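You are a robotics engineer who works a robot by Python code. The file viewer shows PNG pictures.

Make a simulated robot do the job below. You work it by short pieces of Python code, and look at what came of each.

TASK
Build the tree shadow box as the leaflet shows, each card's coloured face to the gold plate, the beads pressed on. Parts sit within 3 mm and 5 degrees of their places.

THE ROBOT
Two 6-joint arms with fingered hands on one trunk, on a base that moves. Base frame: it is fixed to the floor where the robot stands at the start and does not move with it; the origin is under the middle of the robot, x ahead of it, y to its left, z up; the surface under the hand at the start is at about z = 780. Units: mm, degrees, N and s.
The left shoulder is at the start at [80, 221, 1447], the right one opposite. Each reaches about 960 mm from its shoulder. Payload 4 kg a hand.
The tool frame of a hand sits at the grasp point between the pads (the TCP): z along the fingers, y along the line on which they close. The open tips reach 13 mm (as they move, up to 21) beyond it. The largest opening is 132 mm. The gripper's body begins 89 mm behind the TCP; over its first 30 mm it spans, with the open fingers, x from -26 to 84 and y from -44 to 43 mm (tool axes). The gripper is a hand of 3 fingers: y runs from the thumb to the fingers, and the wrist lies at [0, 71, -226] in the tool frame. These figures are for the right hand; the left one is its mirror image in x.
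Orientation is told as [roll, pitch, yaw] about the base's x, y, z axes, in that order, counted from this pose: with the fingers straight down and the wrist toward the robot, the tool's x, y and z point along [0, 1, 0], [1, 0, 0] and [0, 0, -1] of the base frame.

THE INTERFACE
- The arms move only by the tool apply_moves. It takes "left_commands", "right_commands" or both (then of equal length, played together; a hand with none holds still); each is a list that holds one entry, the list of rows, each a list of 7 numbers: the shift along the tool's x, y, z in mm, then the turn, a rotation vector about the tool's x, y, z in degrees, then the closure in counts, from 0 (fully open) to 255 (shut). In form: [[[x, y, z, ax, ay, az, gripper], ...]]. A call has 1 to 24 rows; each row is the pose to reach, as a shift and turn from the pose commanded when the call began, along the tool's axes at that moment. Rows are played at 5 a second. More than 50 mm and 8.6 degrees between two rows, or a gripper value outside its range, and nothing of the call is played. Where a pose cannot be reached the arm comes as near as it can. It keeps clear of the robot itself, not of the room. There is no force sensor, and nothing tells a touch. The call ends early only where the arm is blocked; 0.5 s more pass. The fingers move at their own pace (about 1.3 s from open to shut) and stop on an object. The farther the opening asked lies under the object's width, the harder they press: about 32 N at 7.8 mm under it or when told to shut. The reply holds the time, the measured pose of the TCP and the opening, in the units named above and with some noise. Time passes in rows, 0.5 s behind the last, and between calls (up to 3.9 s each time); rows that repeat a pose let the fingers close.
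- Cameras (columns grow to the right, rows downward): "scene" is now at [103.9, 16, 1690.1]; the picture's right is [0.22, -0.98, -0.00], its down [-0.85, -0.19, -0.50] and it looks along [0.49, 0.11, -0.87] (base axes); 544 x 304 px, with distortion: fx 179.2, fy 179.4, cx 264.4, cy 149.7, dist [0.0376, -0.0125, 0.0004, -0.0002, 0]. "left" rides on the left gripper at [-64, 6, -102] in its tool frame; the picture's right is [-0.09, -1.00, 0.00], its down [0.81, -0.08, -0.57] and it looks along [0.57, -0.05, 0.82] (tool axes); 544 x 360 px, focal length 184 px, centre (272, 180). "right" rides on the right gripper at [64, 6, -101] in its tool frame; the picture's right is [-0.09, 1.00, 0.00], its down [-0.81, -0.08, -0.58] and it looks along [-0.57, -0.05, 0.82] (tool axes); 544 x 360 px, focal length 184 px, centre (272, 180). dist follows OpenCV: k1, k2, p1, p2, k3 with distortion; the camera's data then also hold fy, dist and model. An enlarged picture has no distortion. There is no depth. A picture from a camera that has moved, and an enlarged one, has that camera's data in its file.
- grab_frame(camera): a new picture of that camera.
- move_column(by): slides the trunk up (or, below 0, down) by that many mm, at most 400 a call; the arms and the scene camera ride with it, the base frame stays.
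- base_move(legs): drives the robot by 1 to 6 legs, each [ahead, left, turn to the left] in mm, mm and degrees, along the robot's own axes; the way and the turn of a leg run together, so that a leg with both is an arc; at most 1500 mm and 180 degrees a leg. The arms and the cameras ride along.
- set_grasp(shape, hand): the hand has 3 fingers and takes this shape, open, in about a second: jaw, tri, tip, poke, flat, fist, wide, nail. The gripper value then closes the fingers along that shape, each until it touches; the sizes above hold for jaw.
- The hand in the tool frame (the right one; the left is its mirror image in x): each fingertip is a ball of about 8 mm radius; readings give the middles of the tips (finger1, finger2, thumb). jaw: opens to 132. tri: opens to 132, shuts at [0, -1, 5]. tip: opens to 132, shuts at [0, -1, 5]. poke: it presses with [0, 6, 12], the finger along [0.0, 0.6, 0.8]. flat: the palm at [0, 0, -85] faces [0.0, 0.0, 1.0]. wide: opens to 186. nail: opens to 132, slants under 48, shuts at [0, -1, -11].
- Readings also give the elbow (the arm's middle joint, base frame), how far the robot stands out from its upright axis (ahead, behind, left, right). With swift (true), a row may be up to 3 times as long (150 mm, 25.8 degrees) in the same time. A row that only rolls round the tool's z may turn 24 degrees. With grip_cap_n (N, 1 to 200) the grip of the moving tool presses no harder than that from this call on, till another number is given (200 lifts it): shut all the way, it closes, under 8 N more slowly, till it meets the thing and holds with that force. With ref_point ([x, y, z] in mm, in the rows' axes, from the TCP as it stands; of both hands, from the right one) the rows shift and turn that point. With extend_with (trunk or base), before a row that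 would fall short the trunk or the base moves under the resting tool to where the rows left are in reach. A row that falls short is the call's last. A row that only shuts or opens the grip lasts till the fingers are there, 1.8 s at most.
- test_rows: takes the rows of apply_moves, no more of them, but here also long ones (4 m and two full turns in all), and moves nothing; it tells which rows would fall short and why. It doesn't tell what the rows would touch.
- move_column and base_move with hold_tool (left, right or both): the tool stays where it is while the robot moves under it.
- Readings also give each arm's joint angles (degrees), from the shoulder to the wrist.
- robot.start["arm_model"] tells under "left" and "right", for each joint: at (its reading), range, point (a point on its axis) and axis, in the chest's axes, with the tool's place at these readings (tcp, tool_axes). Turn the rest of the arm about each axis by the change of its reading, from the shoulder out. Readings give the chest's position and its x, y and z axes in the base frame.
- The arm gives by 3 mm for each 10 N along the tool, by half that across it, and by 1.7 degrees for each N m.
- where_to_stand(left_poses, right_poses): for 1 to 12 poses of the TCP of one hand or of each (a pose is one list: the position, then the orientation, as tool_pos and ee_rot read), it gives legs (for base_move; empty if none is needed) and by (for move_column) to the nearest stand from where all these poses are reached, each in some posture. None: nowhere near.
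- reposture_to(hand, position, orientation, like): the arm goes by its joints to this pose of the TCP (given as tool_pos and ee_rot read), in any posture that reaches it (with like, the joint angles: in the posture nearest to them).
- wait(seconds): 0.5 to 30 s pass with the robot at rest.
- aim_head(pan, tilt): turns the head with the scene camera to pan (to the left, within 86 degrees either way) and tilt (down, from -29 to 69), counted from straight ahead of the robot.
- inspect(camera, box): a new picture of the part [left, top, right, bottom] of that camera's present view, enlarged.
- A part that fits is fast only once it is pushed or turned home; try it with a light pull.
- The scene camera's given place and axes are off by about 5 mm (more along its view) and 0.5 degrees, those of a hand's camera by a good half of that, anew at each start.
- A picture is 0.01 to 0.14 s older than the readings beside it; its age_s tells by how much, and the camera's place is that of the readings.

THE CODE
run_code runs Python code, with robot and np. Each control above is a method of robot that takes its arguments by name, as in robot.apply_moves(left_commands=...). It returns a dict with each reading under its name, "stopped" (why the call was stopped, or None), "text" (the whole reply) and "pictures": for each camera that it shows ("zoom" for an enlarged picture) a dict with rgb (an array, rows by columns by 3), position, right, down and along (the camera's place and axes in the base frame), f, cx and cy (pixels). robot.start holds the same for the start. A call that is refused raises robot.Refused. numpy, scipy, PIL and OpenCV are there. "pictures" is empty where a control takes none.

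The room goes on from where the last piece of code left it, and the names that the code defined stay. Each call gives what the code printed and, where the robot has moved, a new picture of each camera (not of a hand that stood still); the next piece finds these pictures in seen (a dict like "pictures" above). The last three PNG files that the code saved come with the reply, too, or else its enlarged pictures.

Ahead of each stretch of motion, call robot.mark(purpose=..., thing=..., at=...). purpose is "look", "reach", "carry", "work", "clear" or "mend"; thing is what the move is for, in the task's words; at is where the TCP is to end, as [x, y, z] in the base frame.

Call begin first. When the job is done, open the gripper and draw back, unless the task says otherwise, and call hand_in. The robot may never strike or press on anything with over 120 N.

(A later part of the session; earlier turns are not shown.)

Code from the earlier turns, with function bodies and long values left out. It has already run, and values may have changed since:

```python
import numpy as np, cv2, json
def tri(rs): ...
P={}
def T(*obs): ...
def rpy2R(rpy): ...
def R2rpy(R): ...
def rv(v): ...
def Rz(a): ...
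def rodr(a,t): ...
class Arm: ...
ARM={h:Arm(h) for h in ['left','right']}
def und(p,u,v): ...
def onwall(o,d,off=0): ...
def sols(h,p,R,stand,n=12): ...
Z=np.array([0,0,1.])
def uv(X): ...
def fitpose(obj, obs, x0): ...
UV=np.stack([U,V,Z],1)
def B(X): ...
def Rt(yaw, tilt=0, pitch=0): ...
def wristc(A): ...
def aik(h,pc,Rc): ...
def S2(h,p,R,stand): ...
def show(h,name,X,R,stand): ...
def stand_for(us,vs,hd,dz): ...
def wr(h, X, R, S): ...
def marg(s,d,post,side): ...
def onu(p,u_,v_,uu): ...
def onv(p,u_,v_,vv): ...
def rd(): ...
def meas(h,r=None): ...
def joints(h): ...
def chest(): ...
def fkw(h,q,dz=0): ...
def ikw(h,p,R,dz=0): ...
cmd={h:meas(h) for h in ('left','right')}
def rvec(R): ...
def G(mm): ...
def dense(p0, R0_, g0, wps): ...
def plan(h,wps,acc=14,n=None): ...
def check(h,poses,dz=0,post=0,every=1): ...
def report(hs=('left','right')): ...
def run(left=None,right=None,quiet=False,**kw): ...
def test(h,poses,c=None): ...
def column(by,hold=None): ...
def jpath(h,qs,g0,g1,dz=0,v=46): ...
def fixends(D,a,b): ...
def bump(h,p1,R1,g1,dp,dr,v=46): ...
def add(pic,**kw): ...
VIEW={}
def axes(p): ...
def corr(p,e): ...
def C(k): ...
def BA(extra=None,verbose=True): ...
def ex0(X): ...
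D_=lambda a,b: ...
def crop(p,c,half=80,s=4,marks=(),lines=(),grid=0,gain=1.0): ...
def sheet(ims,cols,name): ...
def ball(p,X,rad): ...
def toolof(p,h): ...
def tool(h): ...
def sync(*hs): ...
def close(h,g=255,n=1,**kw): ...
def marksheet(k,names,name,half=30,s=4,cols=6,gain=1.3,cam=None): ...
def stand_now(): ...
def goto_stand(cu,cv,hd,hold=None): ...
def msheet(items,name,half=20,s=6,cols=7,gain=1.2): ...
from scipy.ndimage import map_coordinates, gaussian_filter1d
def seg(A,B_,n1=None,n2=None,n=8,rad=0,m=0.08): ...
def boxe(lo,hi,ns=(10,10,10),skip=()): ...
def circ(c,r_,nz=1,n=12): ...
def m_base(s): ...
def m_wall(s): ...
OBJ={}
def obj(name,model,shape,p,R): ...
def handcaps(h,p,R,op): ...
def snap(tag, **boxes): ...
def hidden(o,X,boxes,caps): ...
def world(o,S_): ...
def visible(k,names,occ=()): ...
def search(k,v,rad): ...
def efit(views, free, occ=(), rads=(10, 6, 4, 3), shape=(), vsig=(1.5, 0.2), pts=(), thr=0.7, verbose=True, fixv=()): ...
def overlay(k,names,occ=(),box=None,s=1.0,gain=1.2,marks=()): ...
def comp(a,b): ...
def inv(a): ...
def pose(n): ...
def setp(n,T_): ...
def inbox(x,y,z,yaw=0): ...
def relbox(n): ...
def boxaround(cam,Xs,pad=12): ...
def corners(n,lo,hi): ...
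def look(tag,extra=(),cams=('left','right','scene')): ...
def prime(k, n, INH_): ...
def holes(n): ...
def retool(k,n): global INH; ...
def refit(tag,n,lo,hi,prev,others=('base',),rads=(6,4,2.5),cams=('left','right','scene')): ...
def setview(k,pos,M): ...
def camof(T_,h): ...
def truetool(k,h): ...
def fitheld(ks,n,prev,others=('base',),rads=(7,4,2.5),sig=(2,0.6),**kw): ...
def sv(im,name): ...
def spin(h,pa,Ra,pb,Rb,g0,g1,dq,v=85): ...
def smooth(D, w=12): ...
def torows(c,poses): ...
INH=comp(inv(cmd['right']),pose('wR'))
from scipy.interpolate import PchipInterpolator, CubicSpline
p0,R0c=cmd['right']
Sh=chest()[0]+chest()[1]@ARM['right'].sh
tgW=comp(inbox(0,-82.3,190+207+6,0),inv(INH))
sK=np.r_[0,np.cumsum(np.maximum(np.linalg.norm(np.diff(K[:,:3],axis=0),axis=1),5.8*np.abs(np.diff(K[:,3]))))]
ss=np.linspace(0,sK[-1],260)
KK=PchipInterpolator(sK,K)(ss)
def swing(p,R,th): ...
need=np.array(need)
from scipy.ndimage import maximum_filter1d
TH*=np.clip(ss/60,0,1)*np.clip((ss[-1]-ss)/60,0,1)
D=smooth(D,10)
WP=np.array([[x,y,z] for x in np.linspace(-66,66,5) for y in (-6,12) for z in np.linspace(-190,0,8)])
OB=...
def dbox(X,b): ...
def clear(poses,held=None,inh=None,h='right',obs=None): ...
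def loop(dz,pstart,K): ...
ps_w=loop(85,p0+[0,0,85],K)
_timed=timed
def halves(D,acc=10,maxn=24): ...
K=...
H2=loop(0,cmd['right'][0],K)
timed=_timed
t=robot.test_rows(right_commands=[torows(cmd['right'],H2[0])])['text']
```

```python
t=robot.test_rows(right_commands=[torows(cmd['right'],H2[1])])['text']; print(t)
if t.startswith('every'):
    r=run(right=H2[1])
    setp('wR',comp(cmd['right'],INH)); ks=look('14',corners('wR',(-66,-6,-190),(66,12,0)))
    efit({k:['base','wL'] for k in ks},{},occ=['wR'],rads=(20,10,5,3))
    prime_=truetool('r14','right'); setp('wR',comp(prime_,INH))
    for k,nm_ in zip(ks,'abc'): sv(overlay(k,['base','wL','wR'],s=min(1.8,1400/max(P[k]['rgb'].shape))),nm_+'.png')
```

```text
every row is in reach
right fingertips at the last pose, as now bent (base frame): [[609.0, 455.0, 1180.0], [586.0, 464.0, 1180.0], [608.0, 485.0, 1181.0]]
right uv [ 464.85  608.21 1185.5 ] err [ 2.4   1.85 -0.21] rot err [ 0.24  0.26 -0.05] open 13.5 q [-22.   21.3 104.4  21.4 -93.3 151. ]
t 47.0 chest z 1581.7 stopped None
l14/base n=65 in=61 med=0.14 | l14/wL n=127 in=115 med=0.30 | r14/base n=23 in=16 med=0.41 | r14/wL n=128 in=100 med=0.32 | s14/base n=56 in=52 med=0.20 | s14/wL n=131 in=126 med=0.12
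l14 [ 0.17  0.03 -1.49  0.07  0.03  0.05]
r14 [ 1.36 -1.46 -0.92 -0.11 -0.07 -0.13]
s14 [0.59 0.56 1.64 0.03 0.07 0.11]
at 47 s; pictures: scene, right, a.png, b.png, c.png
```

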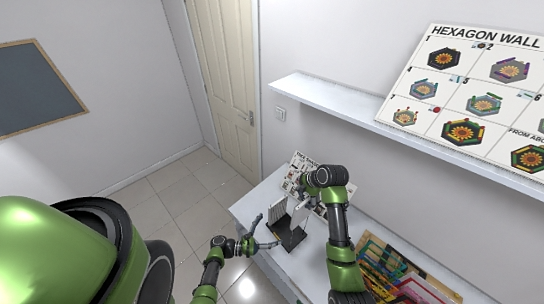

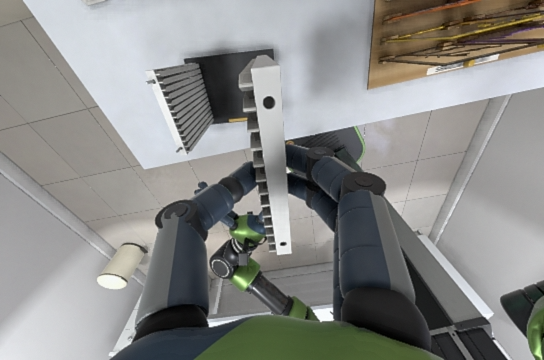

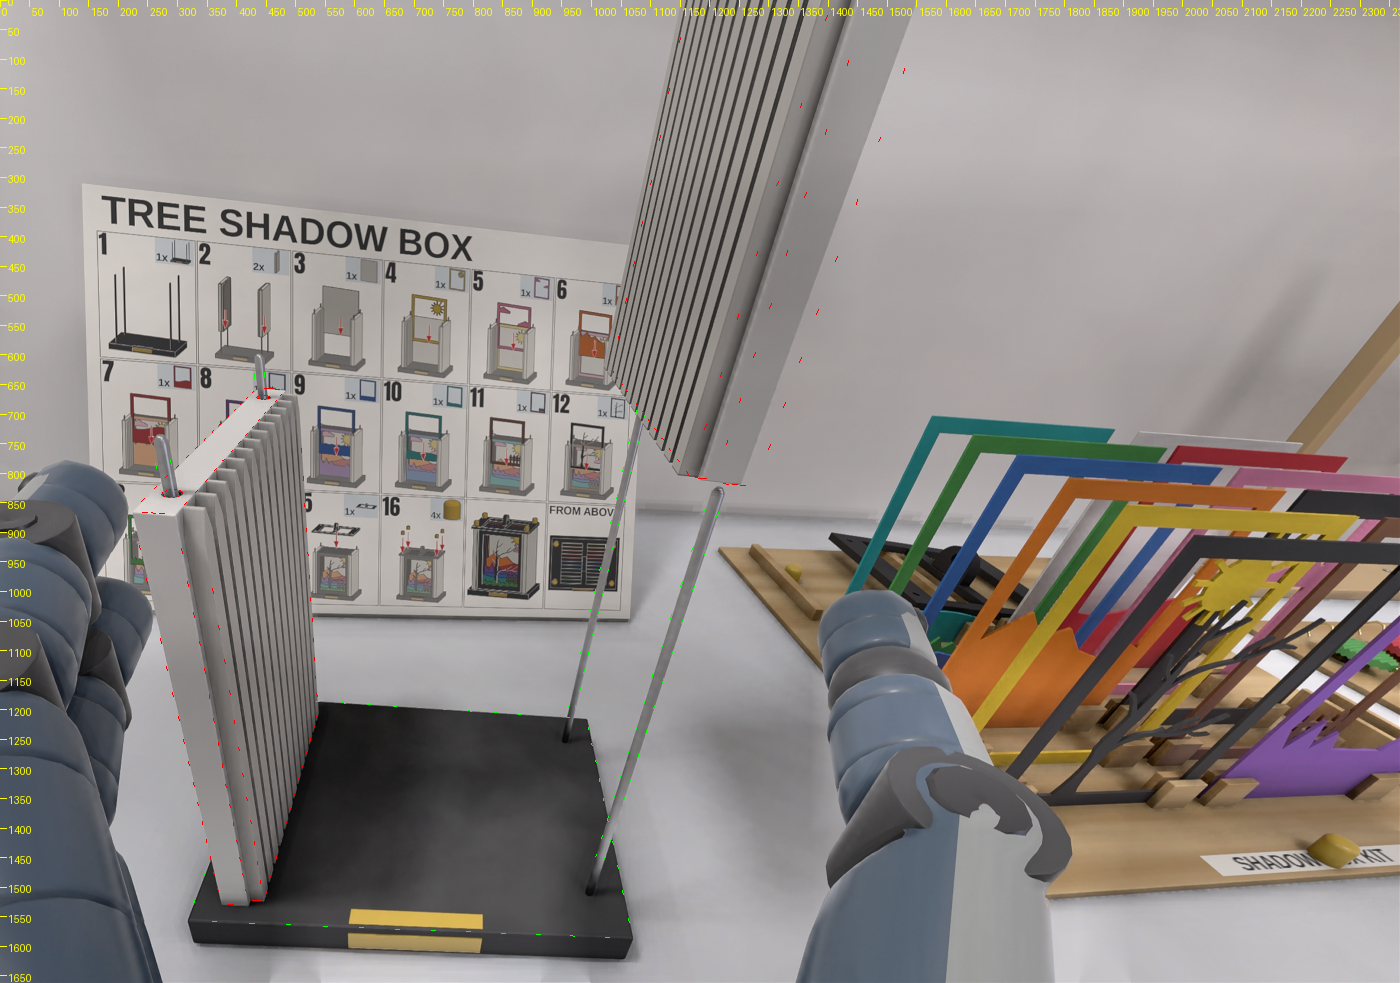

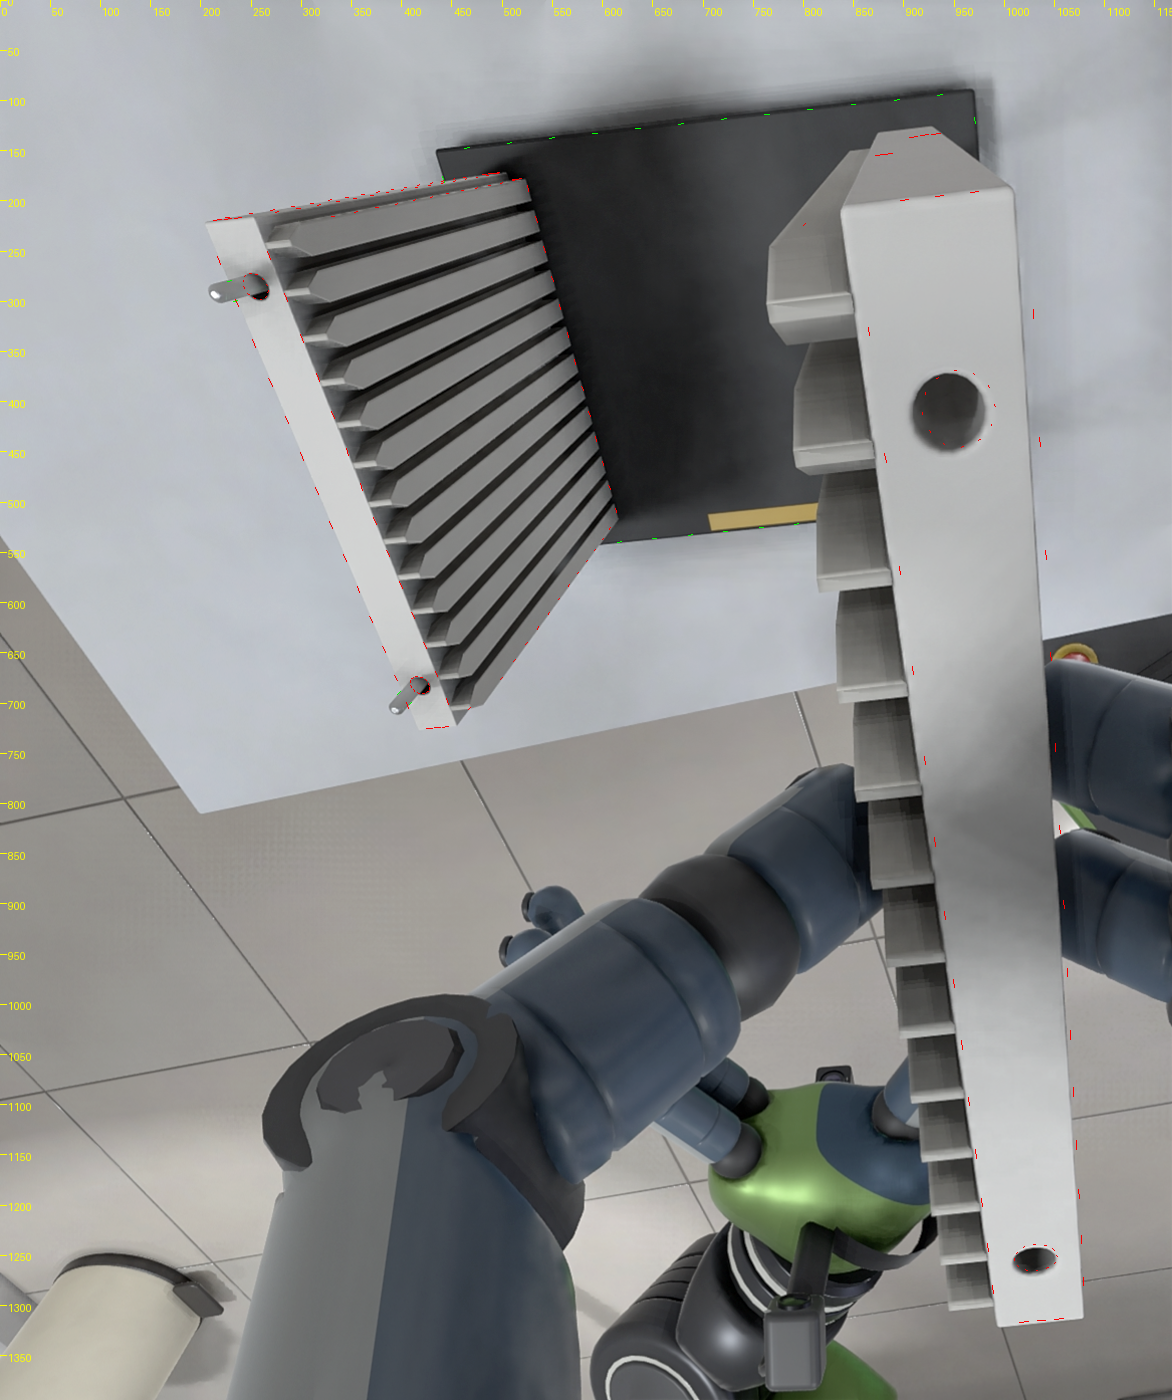

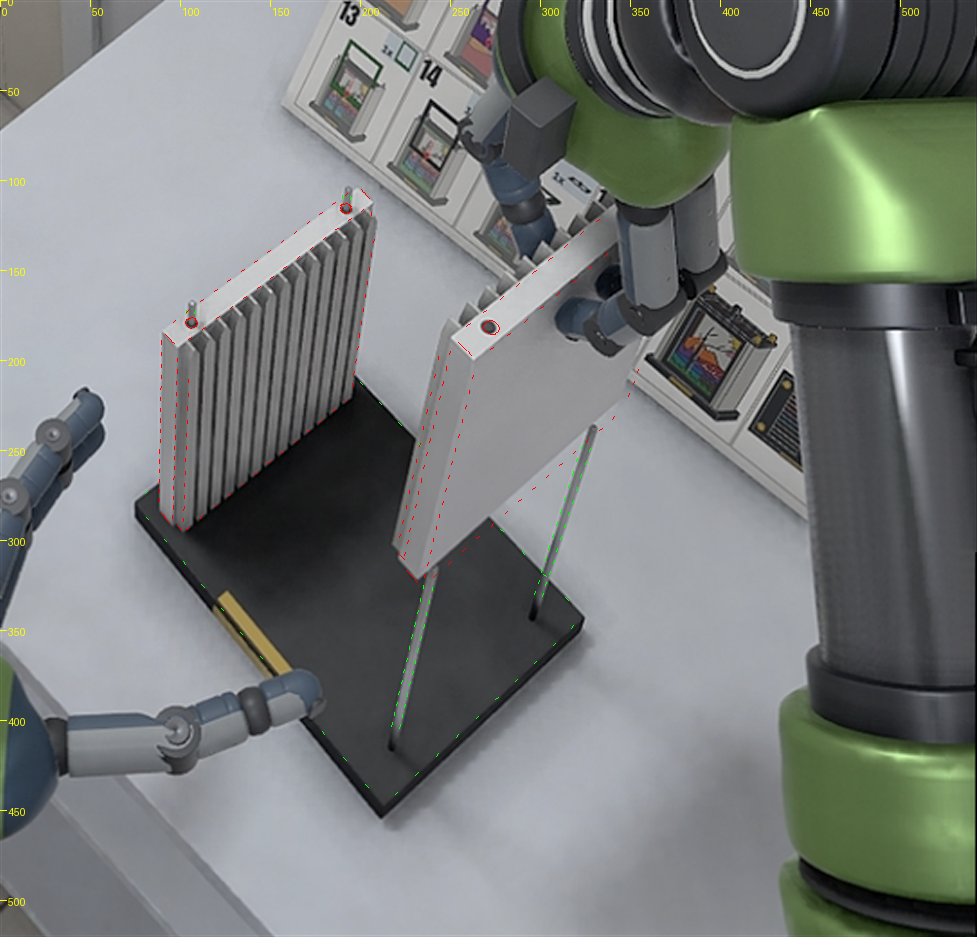

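```python
s_=1400/max(P['l14']['rgb'].shape); s2=1400/max(P['r14']['rgb'].shape)
pts=[('l14','wR',[-66,-6,-190],np.array([741,486])/s_),('l14','wR',[-63.3,12,-190],np.array([679,475])/s_),('l14','wR',[63.3,12,-190],np.array([606,372])/s_),('r14','wR',[52,0,0],np.array([948,411])/s2),('r14','wR',[-52,0,0],np.array([1035,1260])/s2)]
efit({k:['base','wL','wR'] for k in ks},{'wR':(3,2)},pts=pts,rads=(6,4))
efit({k:['base','wL','wR'] for k in ks},{'wR':(3,2),'wL':(0.5,0.2)},rads=(4,2.5)); holes('wR'); holes('wL')
sheet([overlay('l14',['base','wR'],box=(980,520,1380,920),s=2.4),overlay('s14',['base','wR'],box=(200,100,370,360),s=3.6)],2,'a.png')
```

```text
l14/base n=64 in=50 med=0.54 | l14/wL n=88 in=41 med=1.25 | l14/wR n=50 in=41 med=0.39 | r14/base n=6 in=1 med=2.84 | r14/wL n=86 in=52 med=0.89 | r14/wR n=58 in=45 med=0.54 | s14/base n=58 in=55 med=0.29 | s14/wL n=129 in=127 med=0.12 | s14/wR n=98 in=94 med=0.35
pts [[-0.2, -0.9], [-2.6, -0.2], [-0.8, -2.9], [0.3, 0.8], [-1.5, 0.1]]
l14 [-0.65  1.68 -3.25  0.34  0.1  -0.17]
r14 [ 1.39 -1.28 -0.85  0.13 -0.3   0.24]
s14 [ 1.89 -0.37  1.47 -0.01  0.01  0.15]
wR [ 463.71  603.78 1203.4 ] [ 1.05  0.03 -6.81] sd [0.23 0.15 0.12 0.05 0.07 0.05]
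l14/base n=63 in=54 med=0.28 | l14/wL n=71 in=44 med=0.53 | l14/wR n=50 in=42 med=0.25 | r14/base n=2 in=0 med=1.33 | r14/wL n=82 in=64 med=0.47 | r14/wR n=57 in=46 med=0.43 | s14/base n=58 in=58 med=0.22 | s14/wL n=129 in=127 med=0.15 | s14/wR n=99 in=95 med=0.29
l14 [-1.14  1.25 -3.6   0.25  0.18 -0.06]
r14 [ 1.33 -0.35 -0.73  0.25 -0.29  0.17]
s14 [1.   0.12 0.12 0.04 0.02 0.1 ]
wR [ 463.08  603.95 1203.81] [ 1.09 -0.19 -6.75] sd [0.32 0.22 0.28 0.06 0.09 0.08]
wL [479.55 765.05 990.94] [ -0.03   0.07 173.19] sd [0.24 0.15 0.29 0.04 0.07 0.08]
rel [  1.95 -80.52 403.68] [ 1.09 -0.19 -0.04]
-190 [array([-49.4 , -76.86, 213.54]), array([ 54.6 , -76.93, 213.89])]
0 [array([-50.05, -80.48, 403.5 ]), array([ 53.95, -80.55, 403.85])]
rel [ -0.51  81.4  190.8 ] [ -0.03   0.07 179.9 ]
-190 [array([51.72, 81.39,  0.86]), array([-52.28,  81.57,   0.73])]
0 [array([ 51.49,  81.31, 190.86]), array([-52.51,  81.49, 190.73])]
at 47 s; pictures: a.png
```

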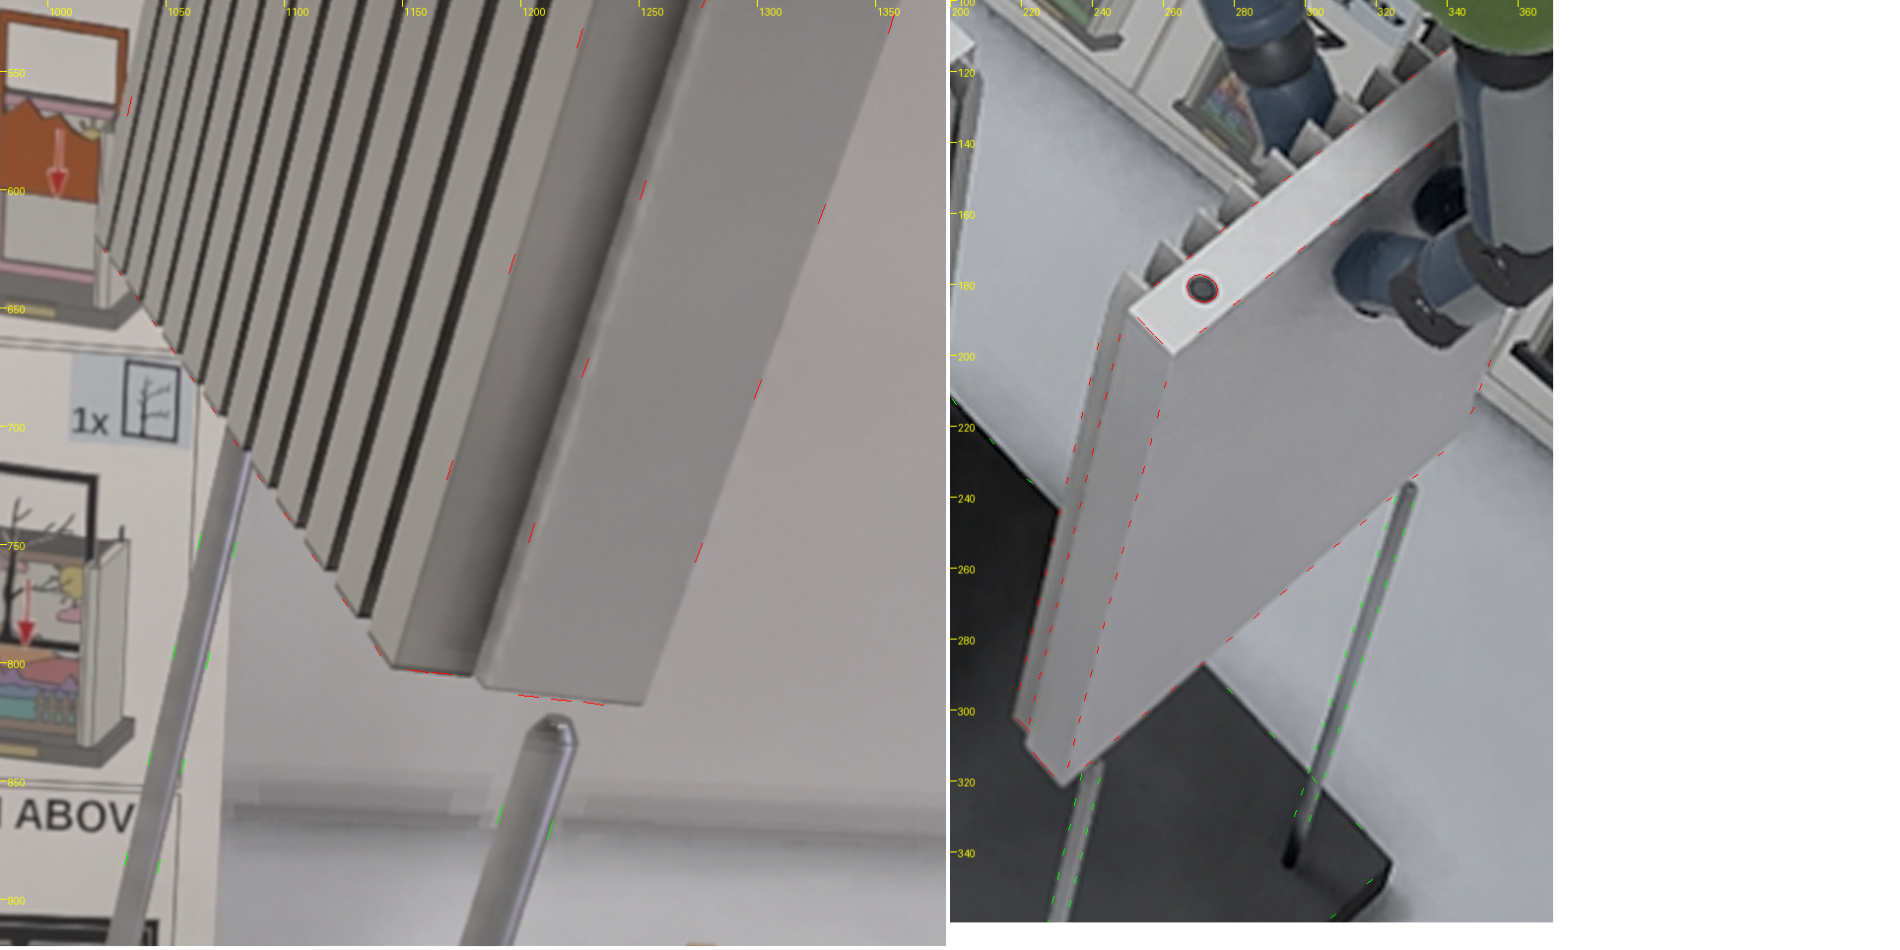

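```python
setp('wL',inbox(-0.2,81.1,190.5,180))
VIEW['l14']=np.array([0.17,0.03,-1.49,0.07,0.03,0.05]);VIEW['r14']=np.array([1.36,-1.46,-0.92,-0.11,-0.07,-0.13]);VIEW['s14']=np.array([0.59,0.56,1.64,0.03,0.07,0.11])
efit({k:['wR'] for k in ks},{'wR':(3,2)},pts=pts,rads=(8,5,3),fixv=ks)
efit({k:['base','wL','wR'] for k in ks},{'wR':(3,2),'wL':(0.5,0.2)},rads=(5,4,2.5)); holes('wR'); holes('wL')
sheet([overlay('l14',['base','wR'],box=(980,520,1380,920),s=2.4),overlay('s14',['base','wR'],box=(200,100,370,360),s=3.6)],2,'a.png')
```

```text
l14/wR n=49 in=25 med=0.99 | r14/wR n=57 in=37 med=0.55 | s14/wR n=98 in=74 med=0.67
pts [[1.9, -1.1], [-2.2, -0.6], [-5.6, -5.5], [0.8, 0.8], [-2.5, -0.3]]
l14 [ 0.17  0.03 -1.49  0.07  0.03  0.05]
r14 [ 1.36 -1.46 -0.92 -0.11 -0.07 -0.13]
s14 [0.59 0.56 1.64 0.03 0.07 0.11]
wR [ 463.43  603.4  1203.59] [ 1.35  0.29 -6.47] sd [0.03 0.02 0.05 0.02 0.05 0.03]
l14/base n=64 in=62 med=0.27 | l14/wL n=125 in=115 med=0.36 | l14/wR n=49 in=45 med=0.33 | r14/base n=22 in=20 med=0.28 | r14/wL n=127 in=94 med=0.40 | r14/wR n=64 in=56 med=0.47 | s14/base n=58 in=54 med=0.20 | s14/wL n=129 in=127 med=0.13 | s14/wR n=99 in=98 med=0.25
l14 [-0.23  0.52 -1.74  0.16  0.09  0.03]
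r14 [ 0.76 -0.47 -0.05  0.03 -0.06 -0.04]
s14 [0.55 0.7  1.16 0.04 0.04 0.05]
wR [ 462.71  604.12 1203.88] [ 1.15 -0.3  -6.45] sd [0.27 0.2  0.18 0.06 0.05 0.05]
wL [479.61 764.93 990.68] [  0.04   0.06 173.3 ] sd [0.14 0.11 0.17 0.04 0.05 0.05]
rel [  1.56 -80.4  403.74] [ 1.15 -0.3   0.26]
-190 [array([-49.47, -76.8 , 213.51]), array([ 54.52, -76.33, 214.05])]
0 [array([-50.44, -80.63, 403.47]), array([ 53.56, -80.16, 404.01])]
rel [ -0.44  81.28 190.55] [   0.04    0.06 -179.99]
-190 [array([51.75, 81.16,  0.6 ]), array([-52.25,  81.14,   0.5 ])]
0 [array([ 51.56,  81.29, 190.6 ]), array([-52.44,  81.28, 190.5 ])]
at 47 s; pictures: a.png
```

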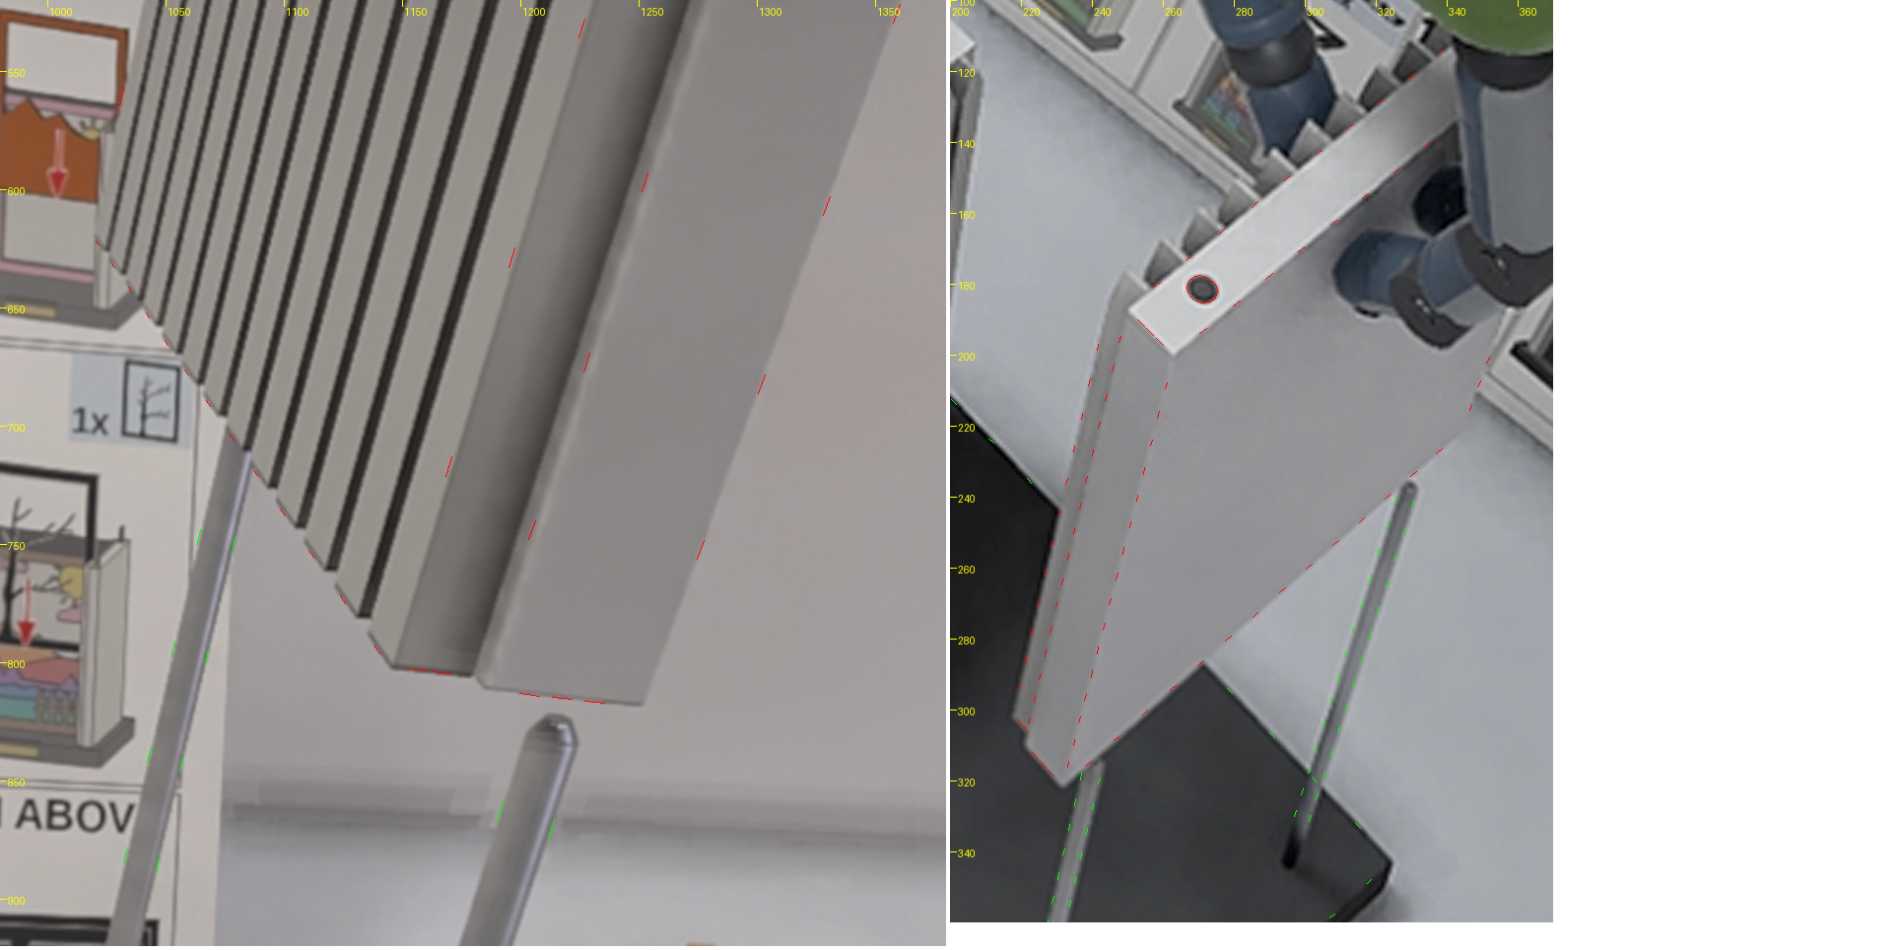

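```python
retool('r14','wR')
tg=comp(inbox(0,-82.1,190+209.3,0),inv(INH))
r=run(right=plan('right',[dict(p=tg[0],R=tg[1],v=3)],acc=4))
setp('wR',comp(cmd['right'],INH)); ks=look('15',corners('wR',(-66,-6,-190),(66,12,0)))
fitheld(ks,'wR','14',others=('base','wL')); holes('wR')
sheet([overlay('l15',['base','wR'],box=(980,520,1380,920),s=2.4),overlay('s15',['base','wR'],box=(200,100,370,360),s=3.6)],2,'a.png')
```

```text
tool vs cmd [ 1.52  1.23 -0.04] [ 0.22  0.09 -0.  ] inh [ -0.82   4.26 -18.06]
right uv [ 464.16  606.07 1180.3 ] err [ 2.07  0.36 -0.86] rot err [-0.13  0.09 -0.3 ] open 13.8 q [-22.   21.2 103.8  20.7 -93.6 151.4]
t 49.1 chest z 1581.7 stopped None
l15/base n=64 in=61 med=0.23 | l15/wL n=125 in=117 med=0.32 | l15/wR n=17 in=10 med=0.61 | r15/base n=23 in=17 med=0.45 | r15/wL n=121 in=96 med=0.53 | r15/wR n=21 in=15 med=0.31 | s15/base n=53 in=51 med=0.22 | s15/wL n=131 in=127 med=0.16 | s15/wR n=65 in=47 med=0.45
l15 [-0.33  0.56 -1.67  0.16  0.1   0.03]
r15 [ 1.51 -0.62 -0.27  0.    0.03  0.  ]
s15 [0.76 1.63 0.27 0.1  0.04 0.09]
wR [ 462.09  602.17 1198.72] [-0.5  -0.06 -7.02] sd [0.23 0.2  0.14 0.1  0.04 0.09]
rel [  1.18 -82.4  398.58] [-0.5  -0.06 -0.31]
-190 [array([-50.65, -83.77, 208.54]), array([ 53.35, -84.33, 208.64])]
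0 [array([-50.82, -82.12, 398.53]), array([ 53.18, -82.68, 398.63])]
at 49 s; pictures: scene, right, a.png
```

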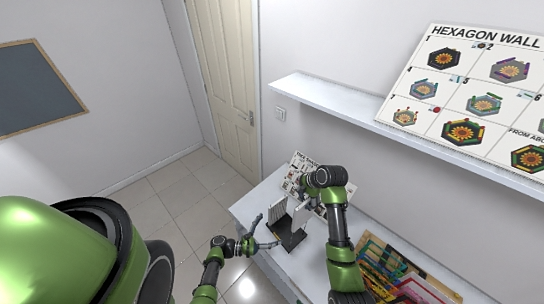

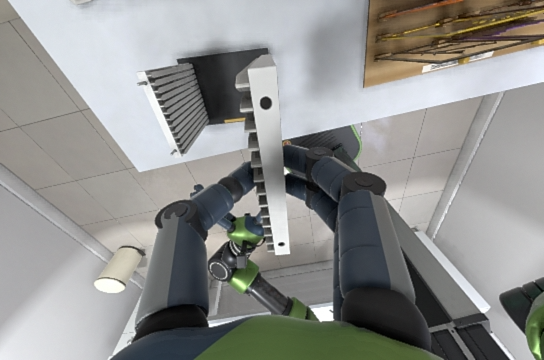

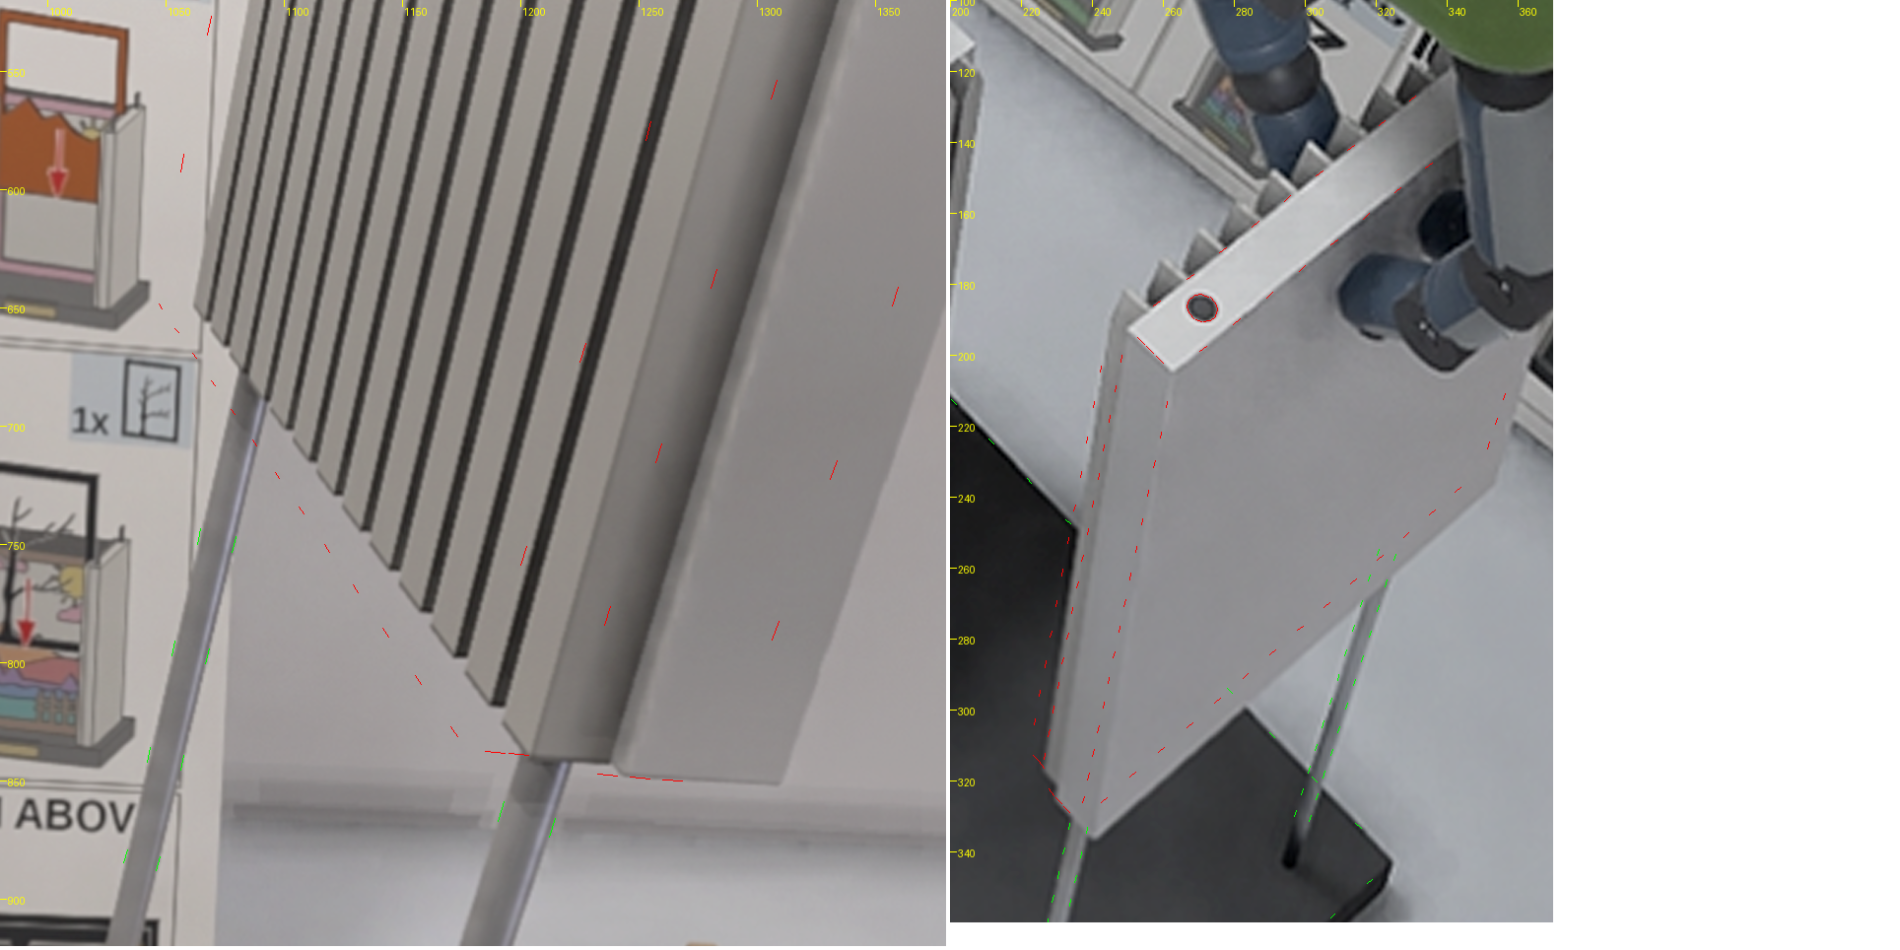

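```python
print(rd()['right_fingertips'])
pts=[('l15','wR',[-66,-6,-190],(1310,851.5)),('l15','wR',[-63.3,12,-190],(1203,840)),('l15','wR',[63.3,12,-190],(1062,649)),('s15','wR',[-66,-6,-190],(241,336.5)),('s15','wR',[66,-6,-190],(354,236.5)),('s15','wR',[-52,0,0],(271,186.5))]
efit({k:['wR'] for k in ks},{'wR':(3,3)},pts=pts,rads=(14,8,5,3),fixv=ks)
efit({k:['base','wL','wR'] for k in ks},{'wR':(3,2)},rads=(6,4,2.5)); holes('wR')
tt=truetool('r15','right'); I2=comp(inv(tt),pose('wR')); print(I2[0],INH[0],rvec(INH[1].T@I2[1]))
sheet([overlay('l15',['base','wR'],box=(980,520,1380,920),s=2.2),overlay('r15',['wR'],box=(680,80,1180,1380),s=0.8),crop(C('r14'),(930,730),(250,650),0.8)],3,'a.png')
```

```text
[[11.9, 13.3, 3.5], [-12.0, 12.6, 4.1], [0.5, -14.9, 4.7]]
l15/wR n=50 in=37 med=0.41 | r15/wR n=65 in=55 med=0.49 | s15/wR n=97 in=68 med=0.60
pts [[2.0, 1.4], [0.2, 0.9], [-1.4, -0.4], [-0.3, -0.0], [-0.2, -0.8], [-1.1, -0.8]]
l15 [-0.33  0.56 -1.67  0.16  0.1   0.03]
r15 [ 1.51 -0.62 -0.27  0.    0.03  0.  ]
s15 [0.76 1.63 0.27 0.1  0.04 0.09]
wR [ 462.23  603.51 1198.68] [-2.23 -0.11 -6.76] sd [0.03 0.02 0.04 0.02 0.03 0.03]
l15/base n=65 in=62 med=0.25 | l15/wL n=125 in=117 med=0.35 | l15/wR n=52 in=43 med=0.45 | r15/base n=22 in=19 med=0.30 | r15/wL n=127 in=89 med=0.50 | r15/wR n=65 in=56 med=0.47 | s15/base n=52 in=46 med=0.21 | s15/wL n=130 in=127 med=0.13 | s15/wR n=96 in=91 med=0.25
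l15 [-0.25  0.54 -1.71  0.16  0.09  0.02]
r15 [ 2.47 -0.85 -0.55 -0.04 -0.09  0.01]
s15 [0.5  0.64 1.06 0.04 0.04 0.05]
wR [ 462.35  602.77 1198.74] [-2.   -0.05 -6.88] sd [0.19 0.14 0.1  0.05 0.04 0.04]
rel [  1.36 -81.77 398.6 ] [-2.   -0.05 -0.17]
-190 [array([-50.5 , -88.26, 208.68]), array([ 53.5 , -88.56, 208.76])]
0 [array([-50.64, -81.62, 398.56]), array([ 53.36, -81.92, 398.65])]
[ -0.85   2.92 -18.37] [ -0.82   4.26 -18.06] [-1.97 -0.1   0.05]
at 49 s; pictures: a.png
```

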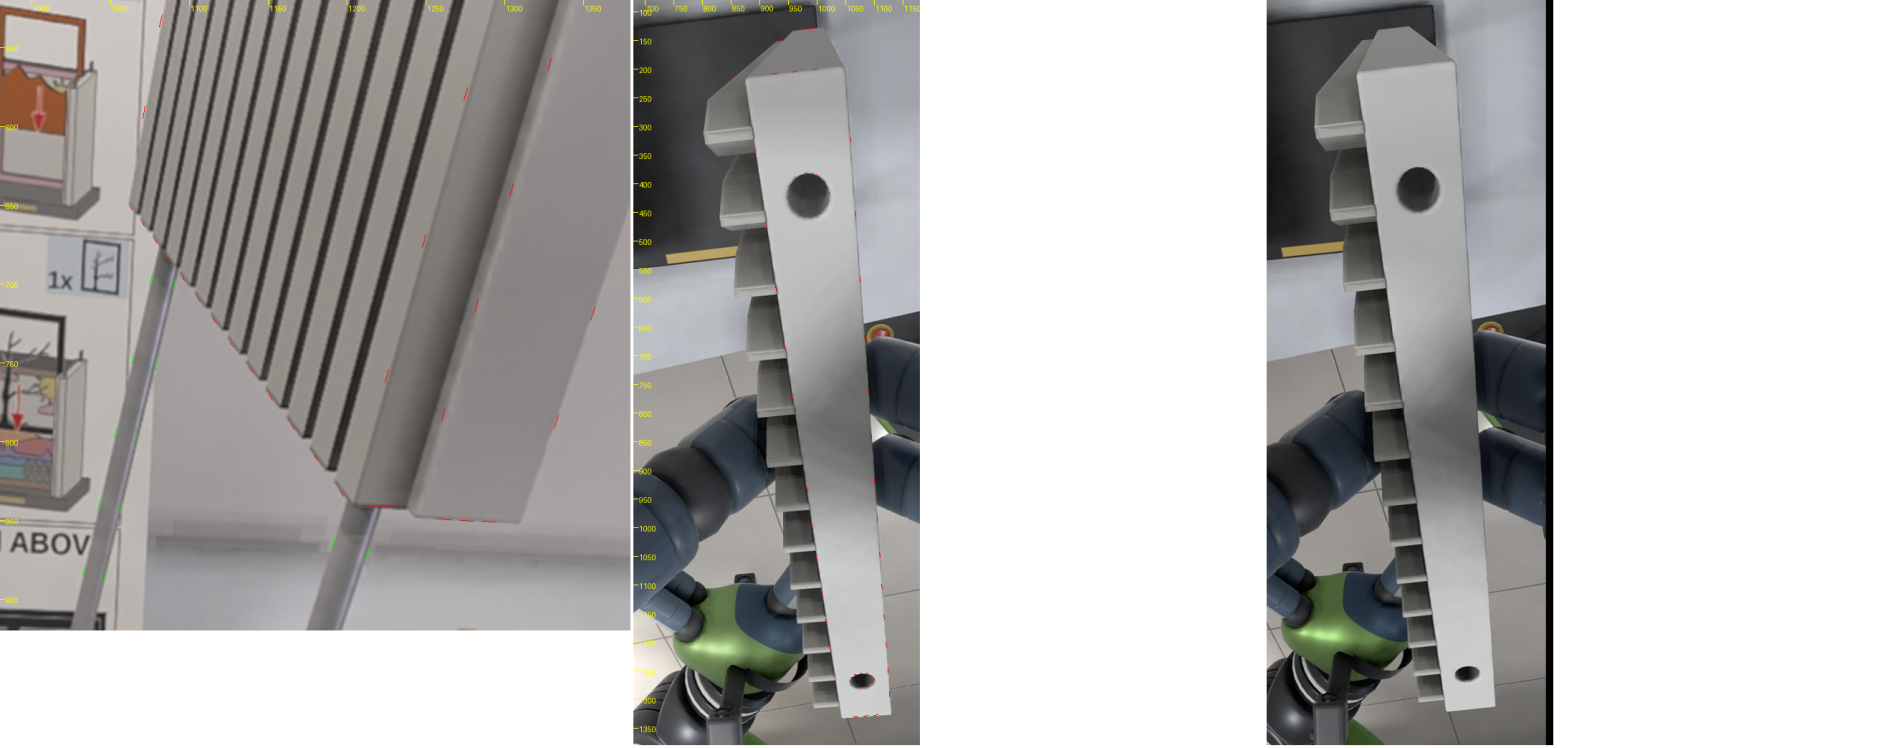

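```python
retool('r15','wR')
tg=comp(inbox(0,-82.1,190+209.5,0),inv(INH))
r=run(right=plan('right',[dict(p=tg[0],R=tg[1],v=3)],acc=4)); print(rd()['right_fingertips'])
setp('wR',comp(cmd['right'],INH)); ks=look('16',corners('wR',(-66,-6,-190),(66,12,0)))
fitheld(ks,'wR','15',others=('base','wL'),rads=(14,8,4,2.5)); holes('wR')
sheet([overlay('l16',['base','wR'],box=(980,520,1380,920),s=2.4),overlay('s16',['base','wR'],box=(200,100,370,360),s=3.6)],2,'a.png')
```

```text
tool vs cmd [ 1.25 -1.19 -0.92] [-0.03  0.05 -0.22] inh [ -0.85   2.92 -18.37]
right uv [ 463.22  605.31 1181.6 ] err [1.21 0.31 0.39] rot err [-0.48  0.23 -0.25] open 13.8 q [-21.6  20.4 104.8  21.8 -92.7 151.3]
t 50.4 chest z 1581.7 stopped None
[[11.9, 13.3, 3.5], [-12.0, 12.6, 4.1], [0.5, -14.9, 4.7]]
l16/base n=65 in=61 med=0.25 | l16/wL n=124 in=118 med=0.36 | l16/wR n=51 in=42 med=0.41 | r16/base n=22 in=20 med=0.34 | r16/wL n=126 in=92 med=0.43 | r16/wR n=65 in=53 med=0.51 | s16/base n=53 in=48 med=0.20 | s16/wL n=129 in=126 med=0.12 | s16/wR n=96 in=93 med=0.23
l16 [-0.24  0.57 -1.71  0.16  0.08  0.02]
r16 [ 1.78  0.32 -0.08 -0.07 -0.02 -0.05]
s16 [0.42 0.77 1.1  0.04 0.05 0.05]
wR [ 461.59  602.16 1199.54] [-0.79  0.22 -6.95] sd [0.19 0.15 0.1  0.05 0.04 0.04]
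rel [  0.68 -82.47 399.4 ] [-0.79  0.22 -0.24]
-190 [array([-52.06, -84.87, 209.62]), array([ 51.93, -85.31, 209.22])]
0 [array([-51.32, -82.26, 399.6 ]), array([ 52.68, -82.69, 399.2 ])]
at 50 s; pictures: scene, a.png
```

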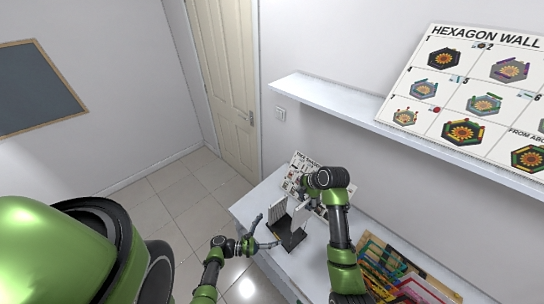

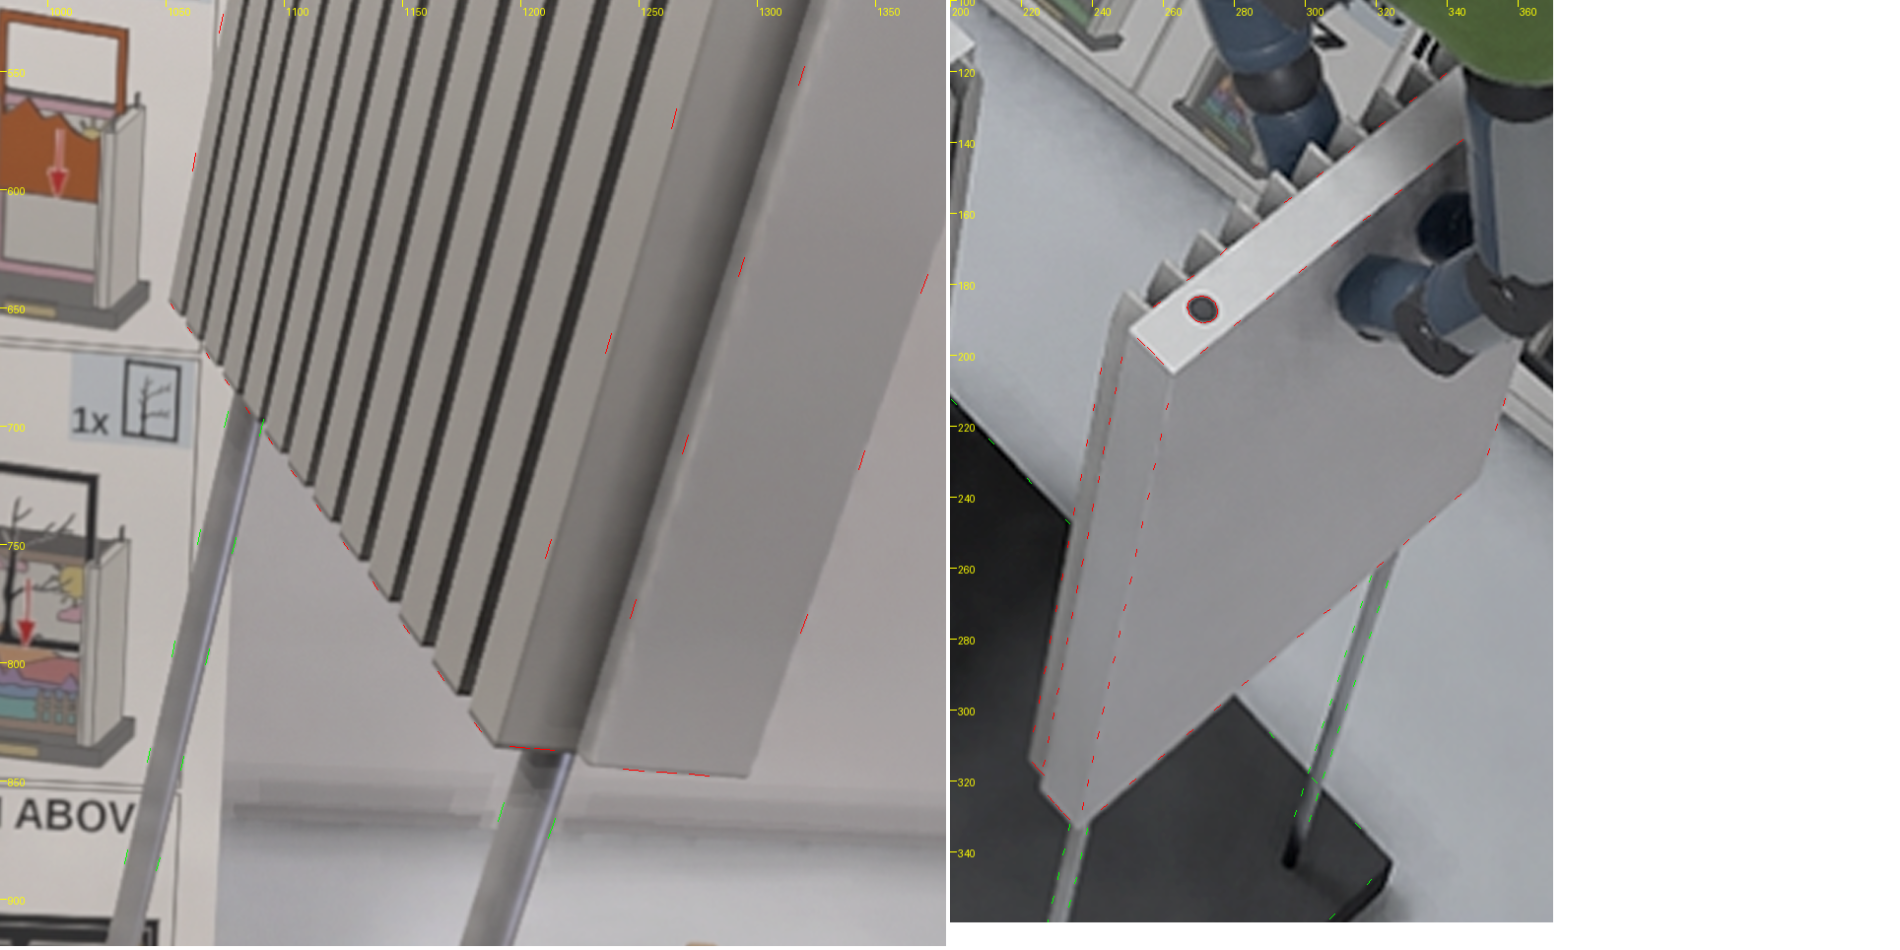

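```python
retool('r16','wR')
Rb=OBJ['base']['R']
r=run(right=plan('right',[dict(p=cmd['right'][0]+Rb@np.array([0.05,2.9,-0.6]),v=3)],acc=4)); print(rd()['right_fingertips'])
setp('wR',comp(cmd['right'],INH)); ks=look('17',corners('wR',(-66,-6,-190),(66,12,0)))
fitheld(ks,'wR','16',others=('base','wL'),rads=(10,6,4,2.5)); holes('wR')
sheet([overlay('l17',['base','wR'],box=(980,520,1380,920),s=2.4),overlay('s17',['base','wR'],box=(200,100,370,360),s=3.6)],2,'a.png')
```

```text
tool vs cmd [ 0.52 -0.76 -0.15] [-0.52  0.16 -0.21] inh [ -0.8    2.77 -18.4 ]
right uv [ 462.83  609.24 1180.2 ] err [-0.08  2.13 -0.26] rot err [ 0.14  0.16 -0.14] open 13.8 q [-21.8  20.7 104.4  21.8 -92.4 151.4]
t 51.2 chest z 1581.7 stopped None
[[11.9, 13.3, 3.5], [-12.0, 12.6, 4.1], [0.5, -14.9, 4.7]]
l17/base n=64 in=60 med=0.28 | l17/wL n=126 in=118 med=0.36 | l17/wR n=51 in=47 med=0.35 | r17/base n=23 in=21 med=0.32 | r17/wL n=125 in=96 med=0.45 | r17/wR n=64 in=54 med=0.48 | s17/base n=56 in=51 med=0.19 | s17/wL n=129 in=126 med=0.13 | s17/wR n=97 in=93 med=0.26
l17 [-0.22  0.54 -1.67  0.16  0.08  0.02]
r17 [ 1.89 -0.34  0.52  0.   -0.06  0.04]
s17 [0.44 0.6  1.2  0.04 0.05 0.06]
wR [ 461.84  605.13 1198.98] [-0.6   0.25 -6.9 ] sd [0.19 0.14 0.1  0.05 0.04 0.04]
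rel [  0.58 -79.49 398.85] [-0.6   0.25 -0.19]
-190 [array([-52.27, -81.32, 209.09]), array([ 51.73, -81.67, 208.63])]
0 [array([-51.42, -79.31, 399.08]), array([ 52.58, -79.66, 398.61])]
at 51 s; pictures: scene, a.png
```

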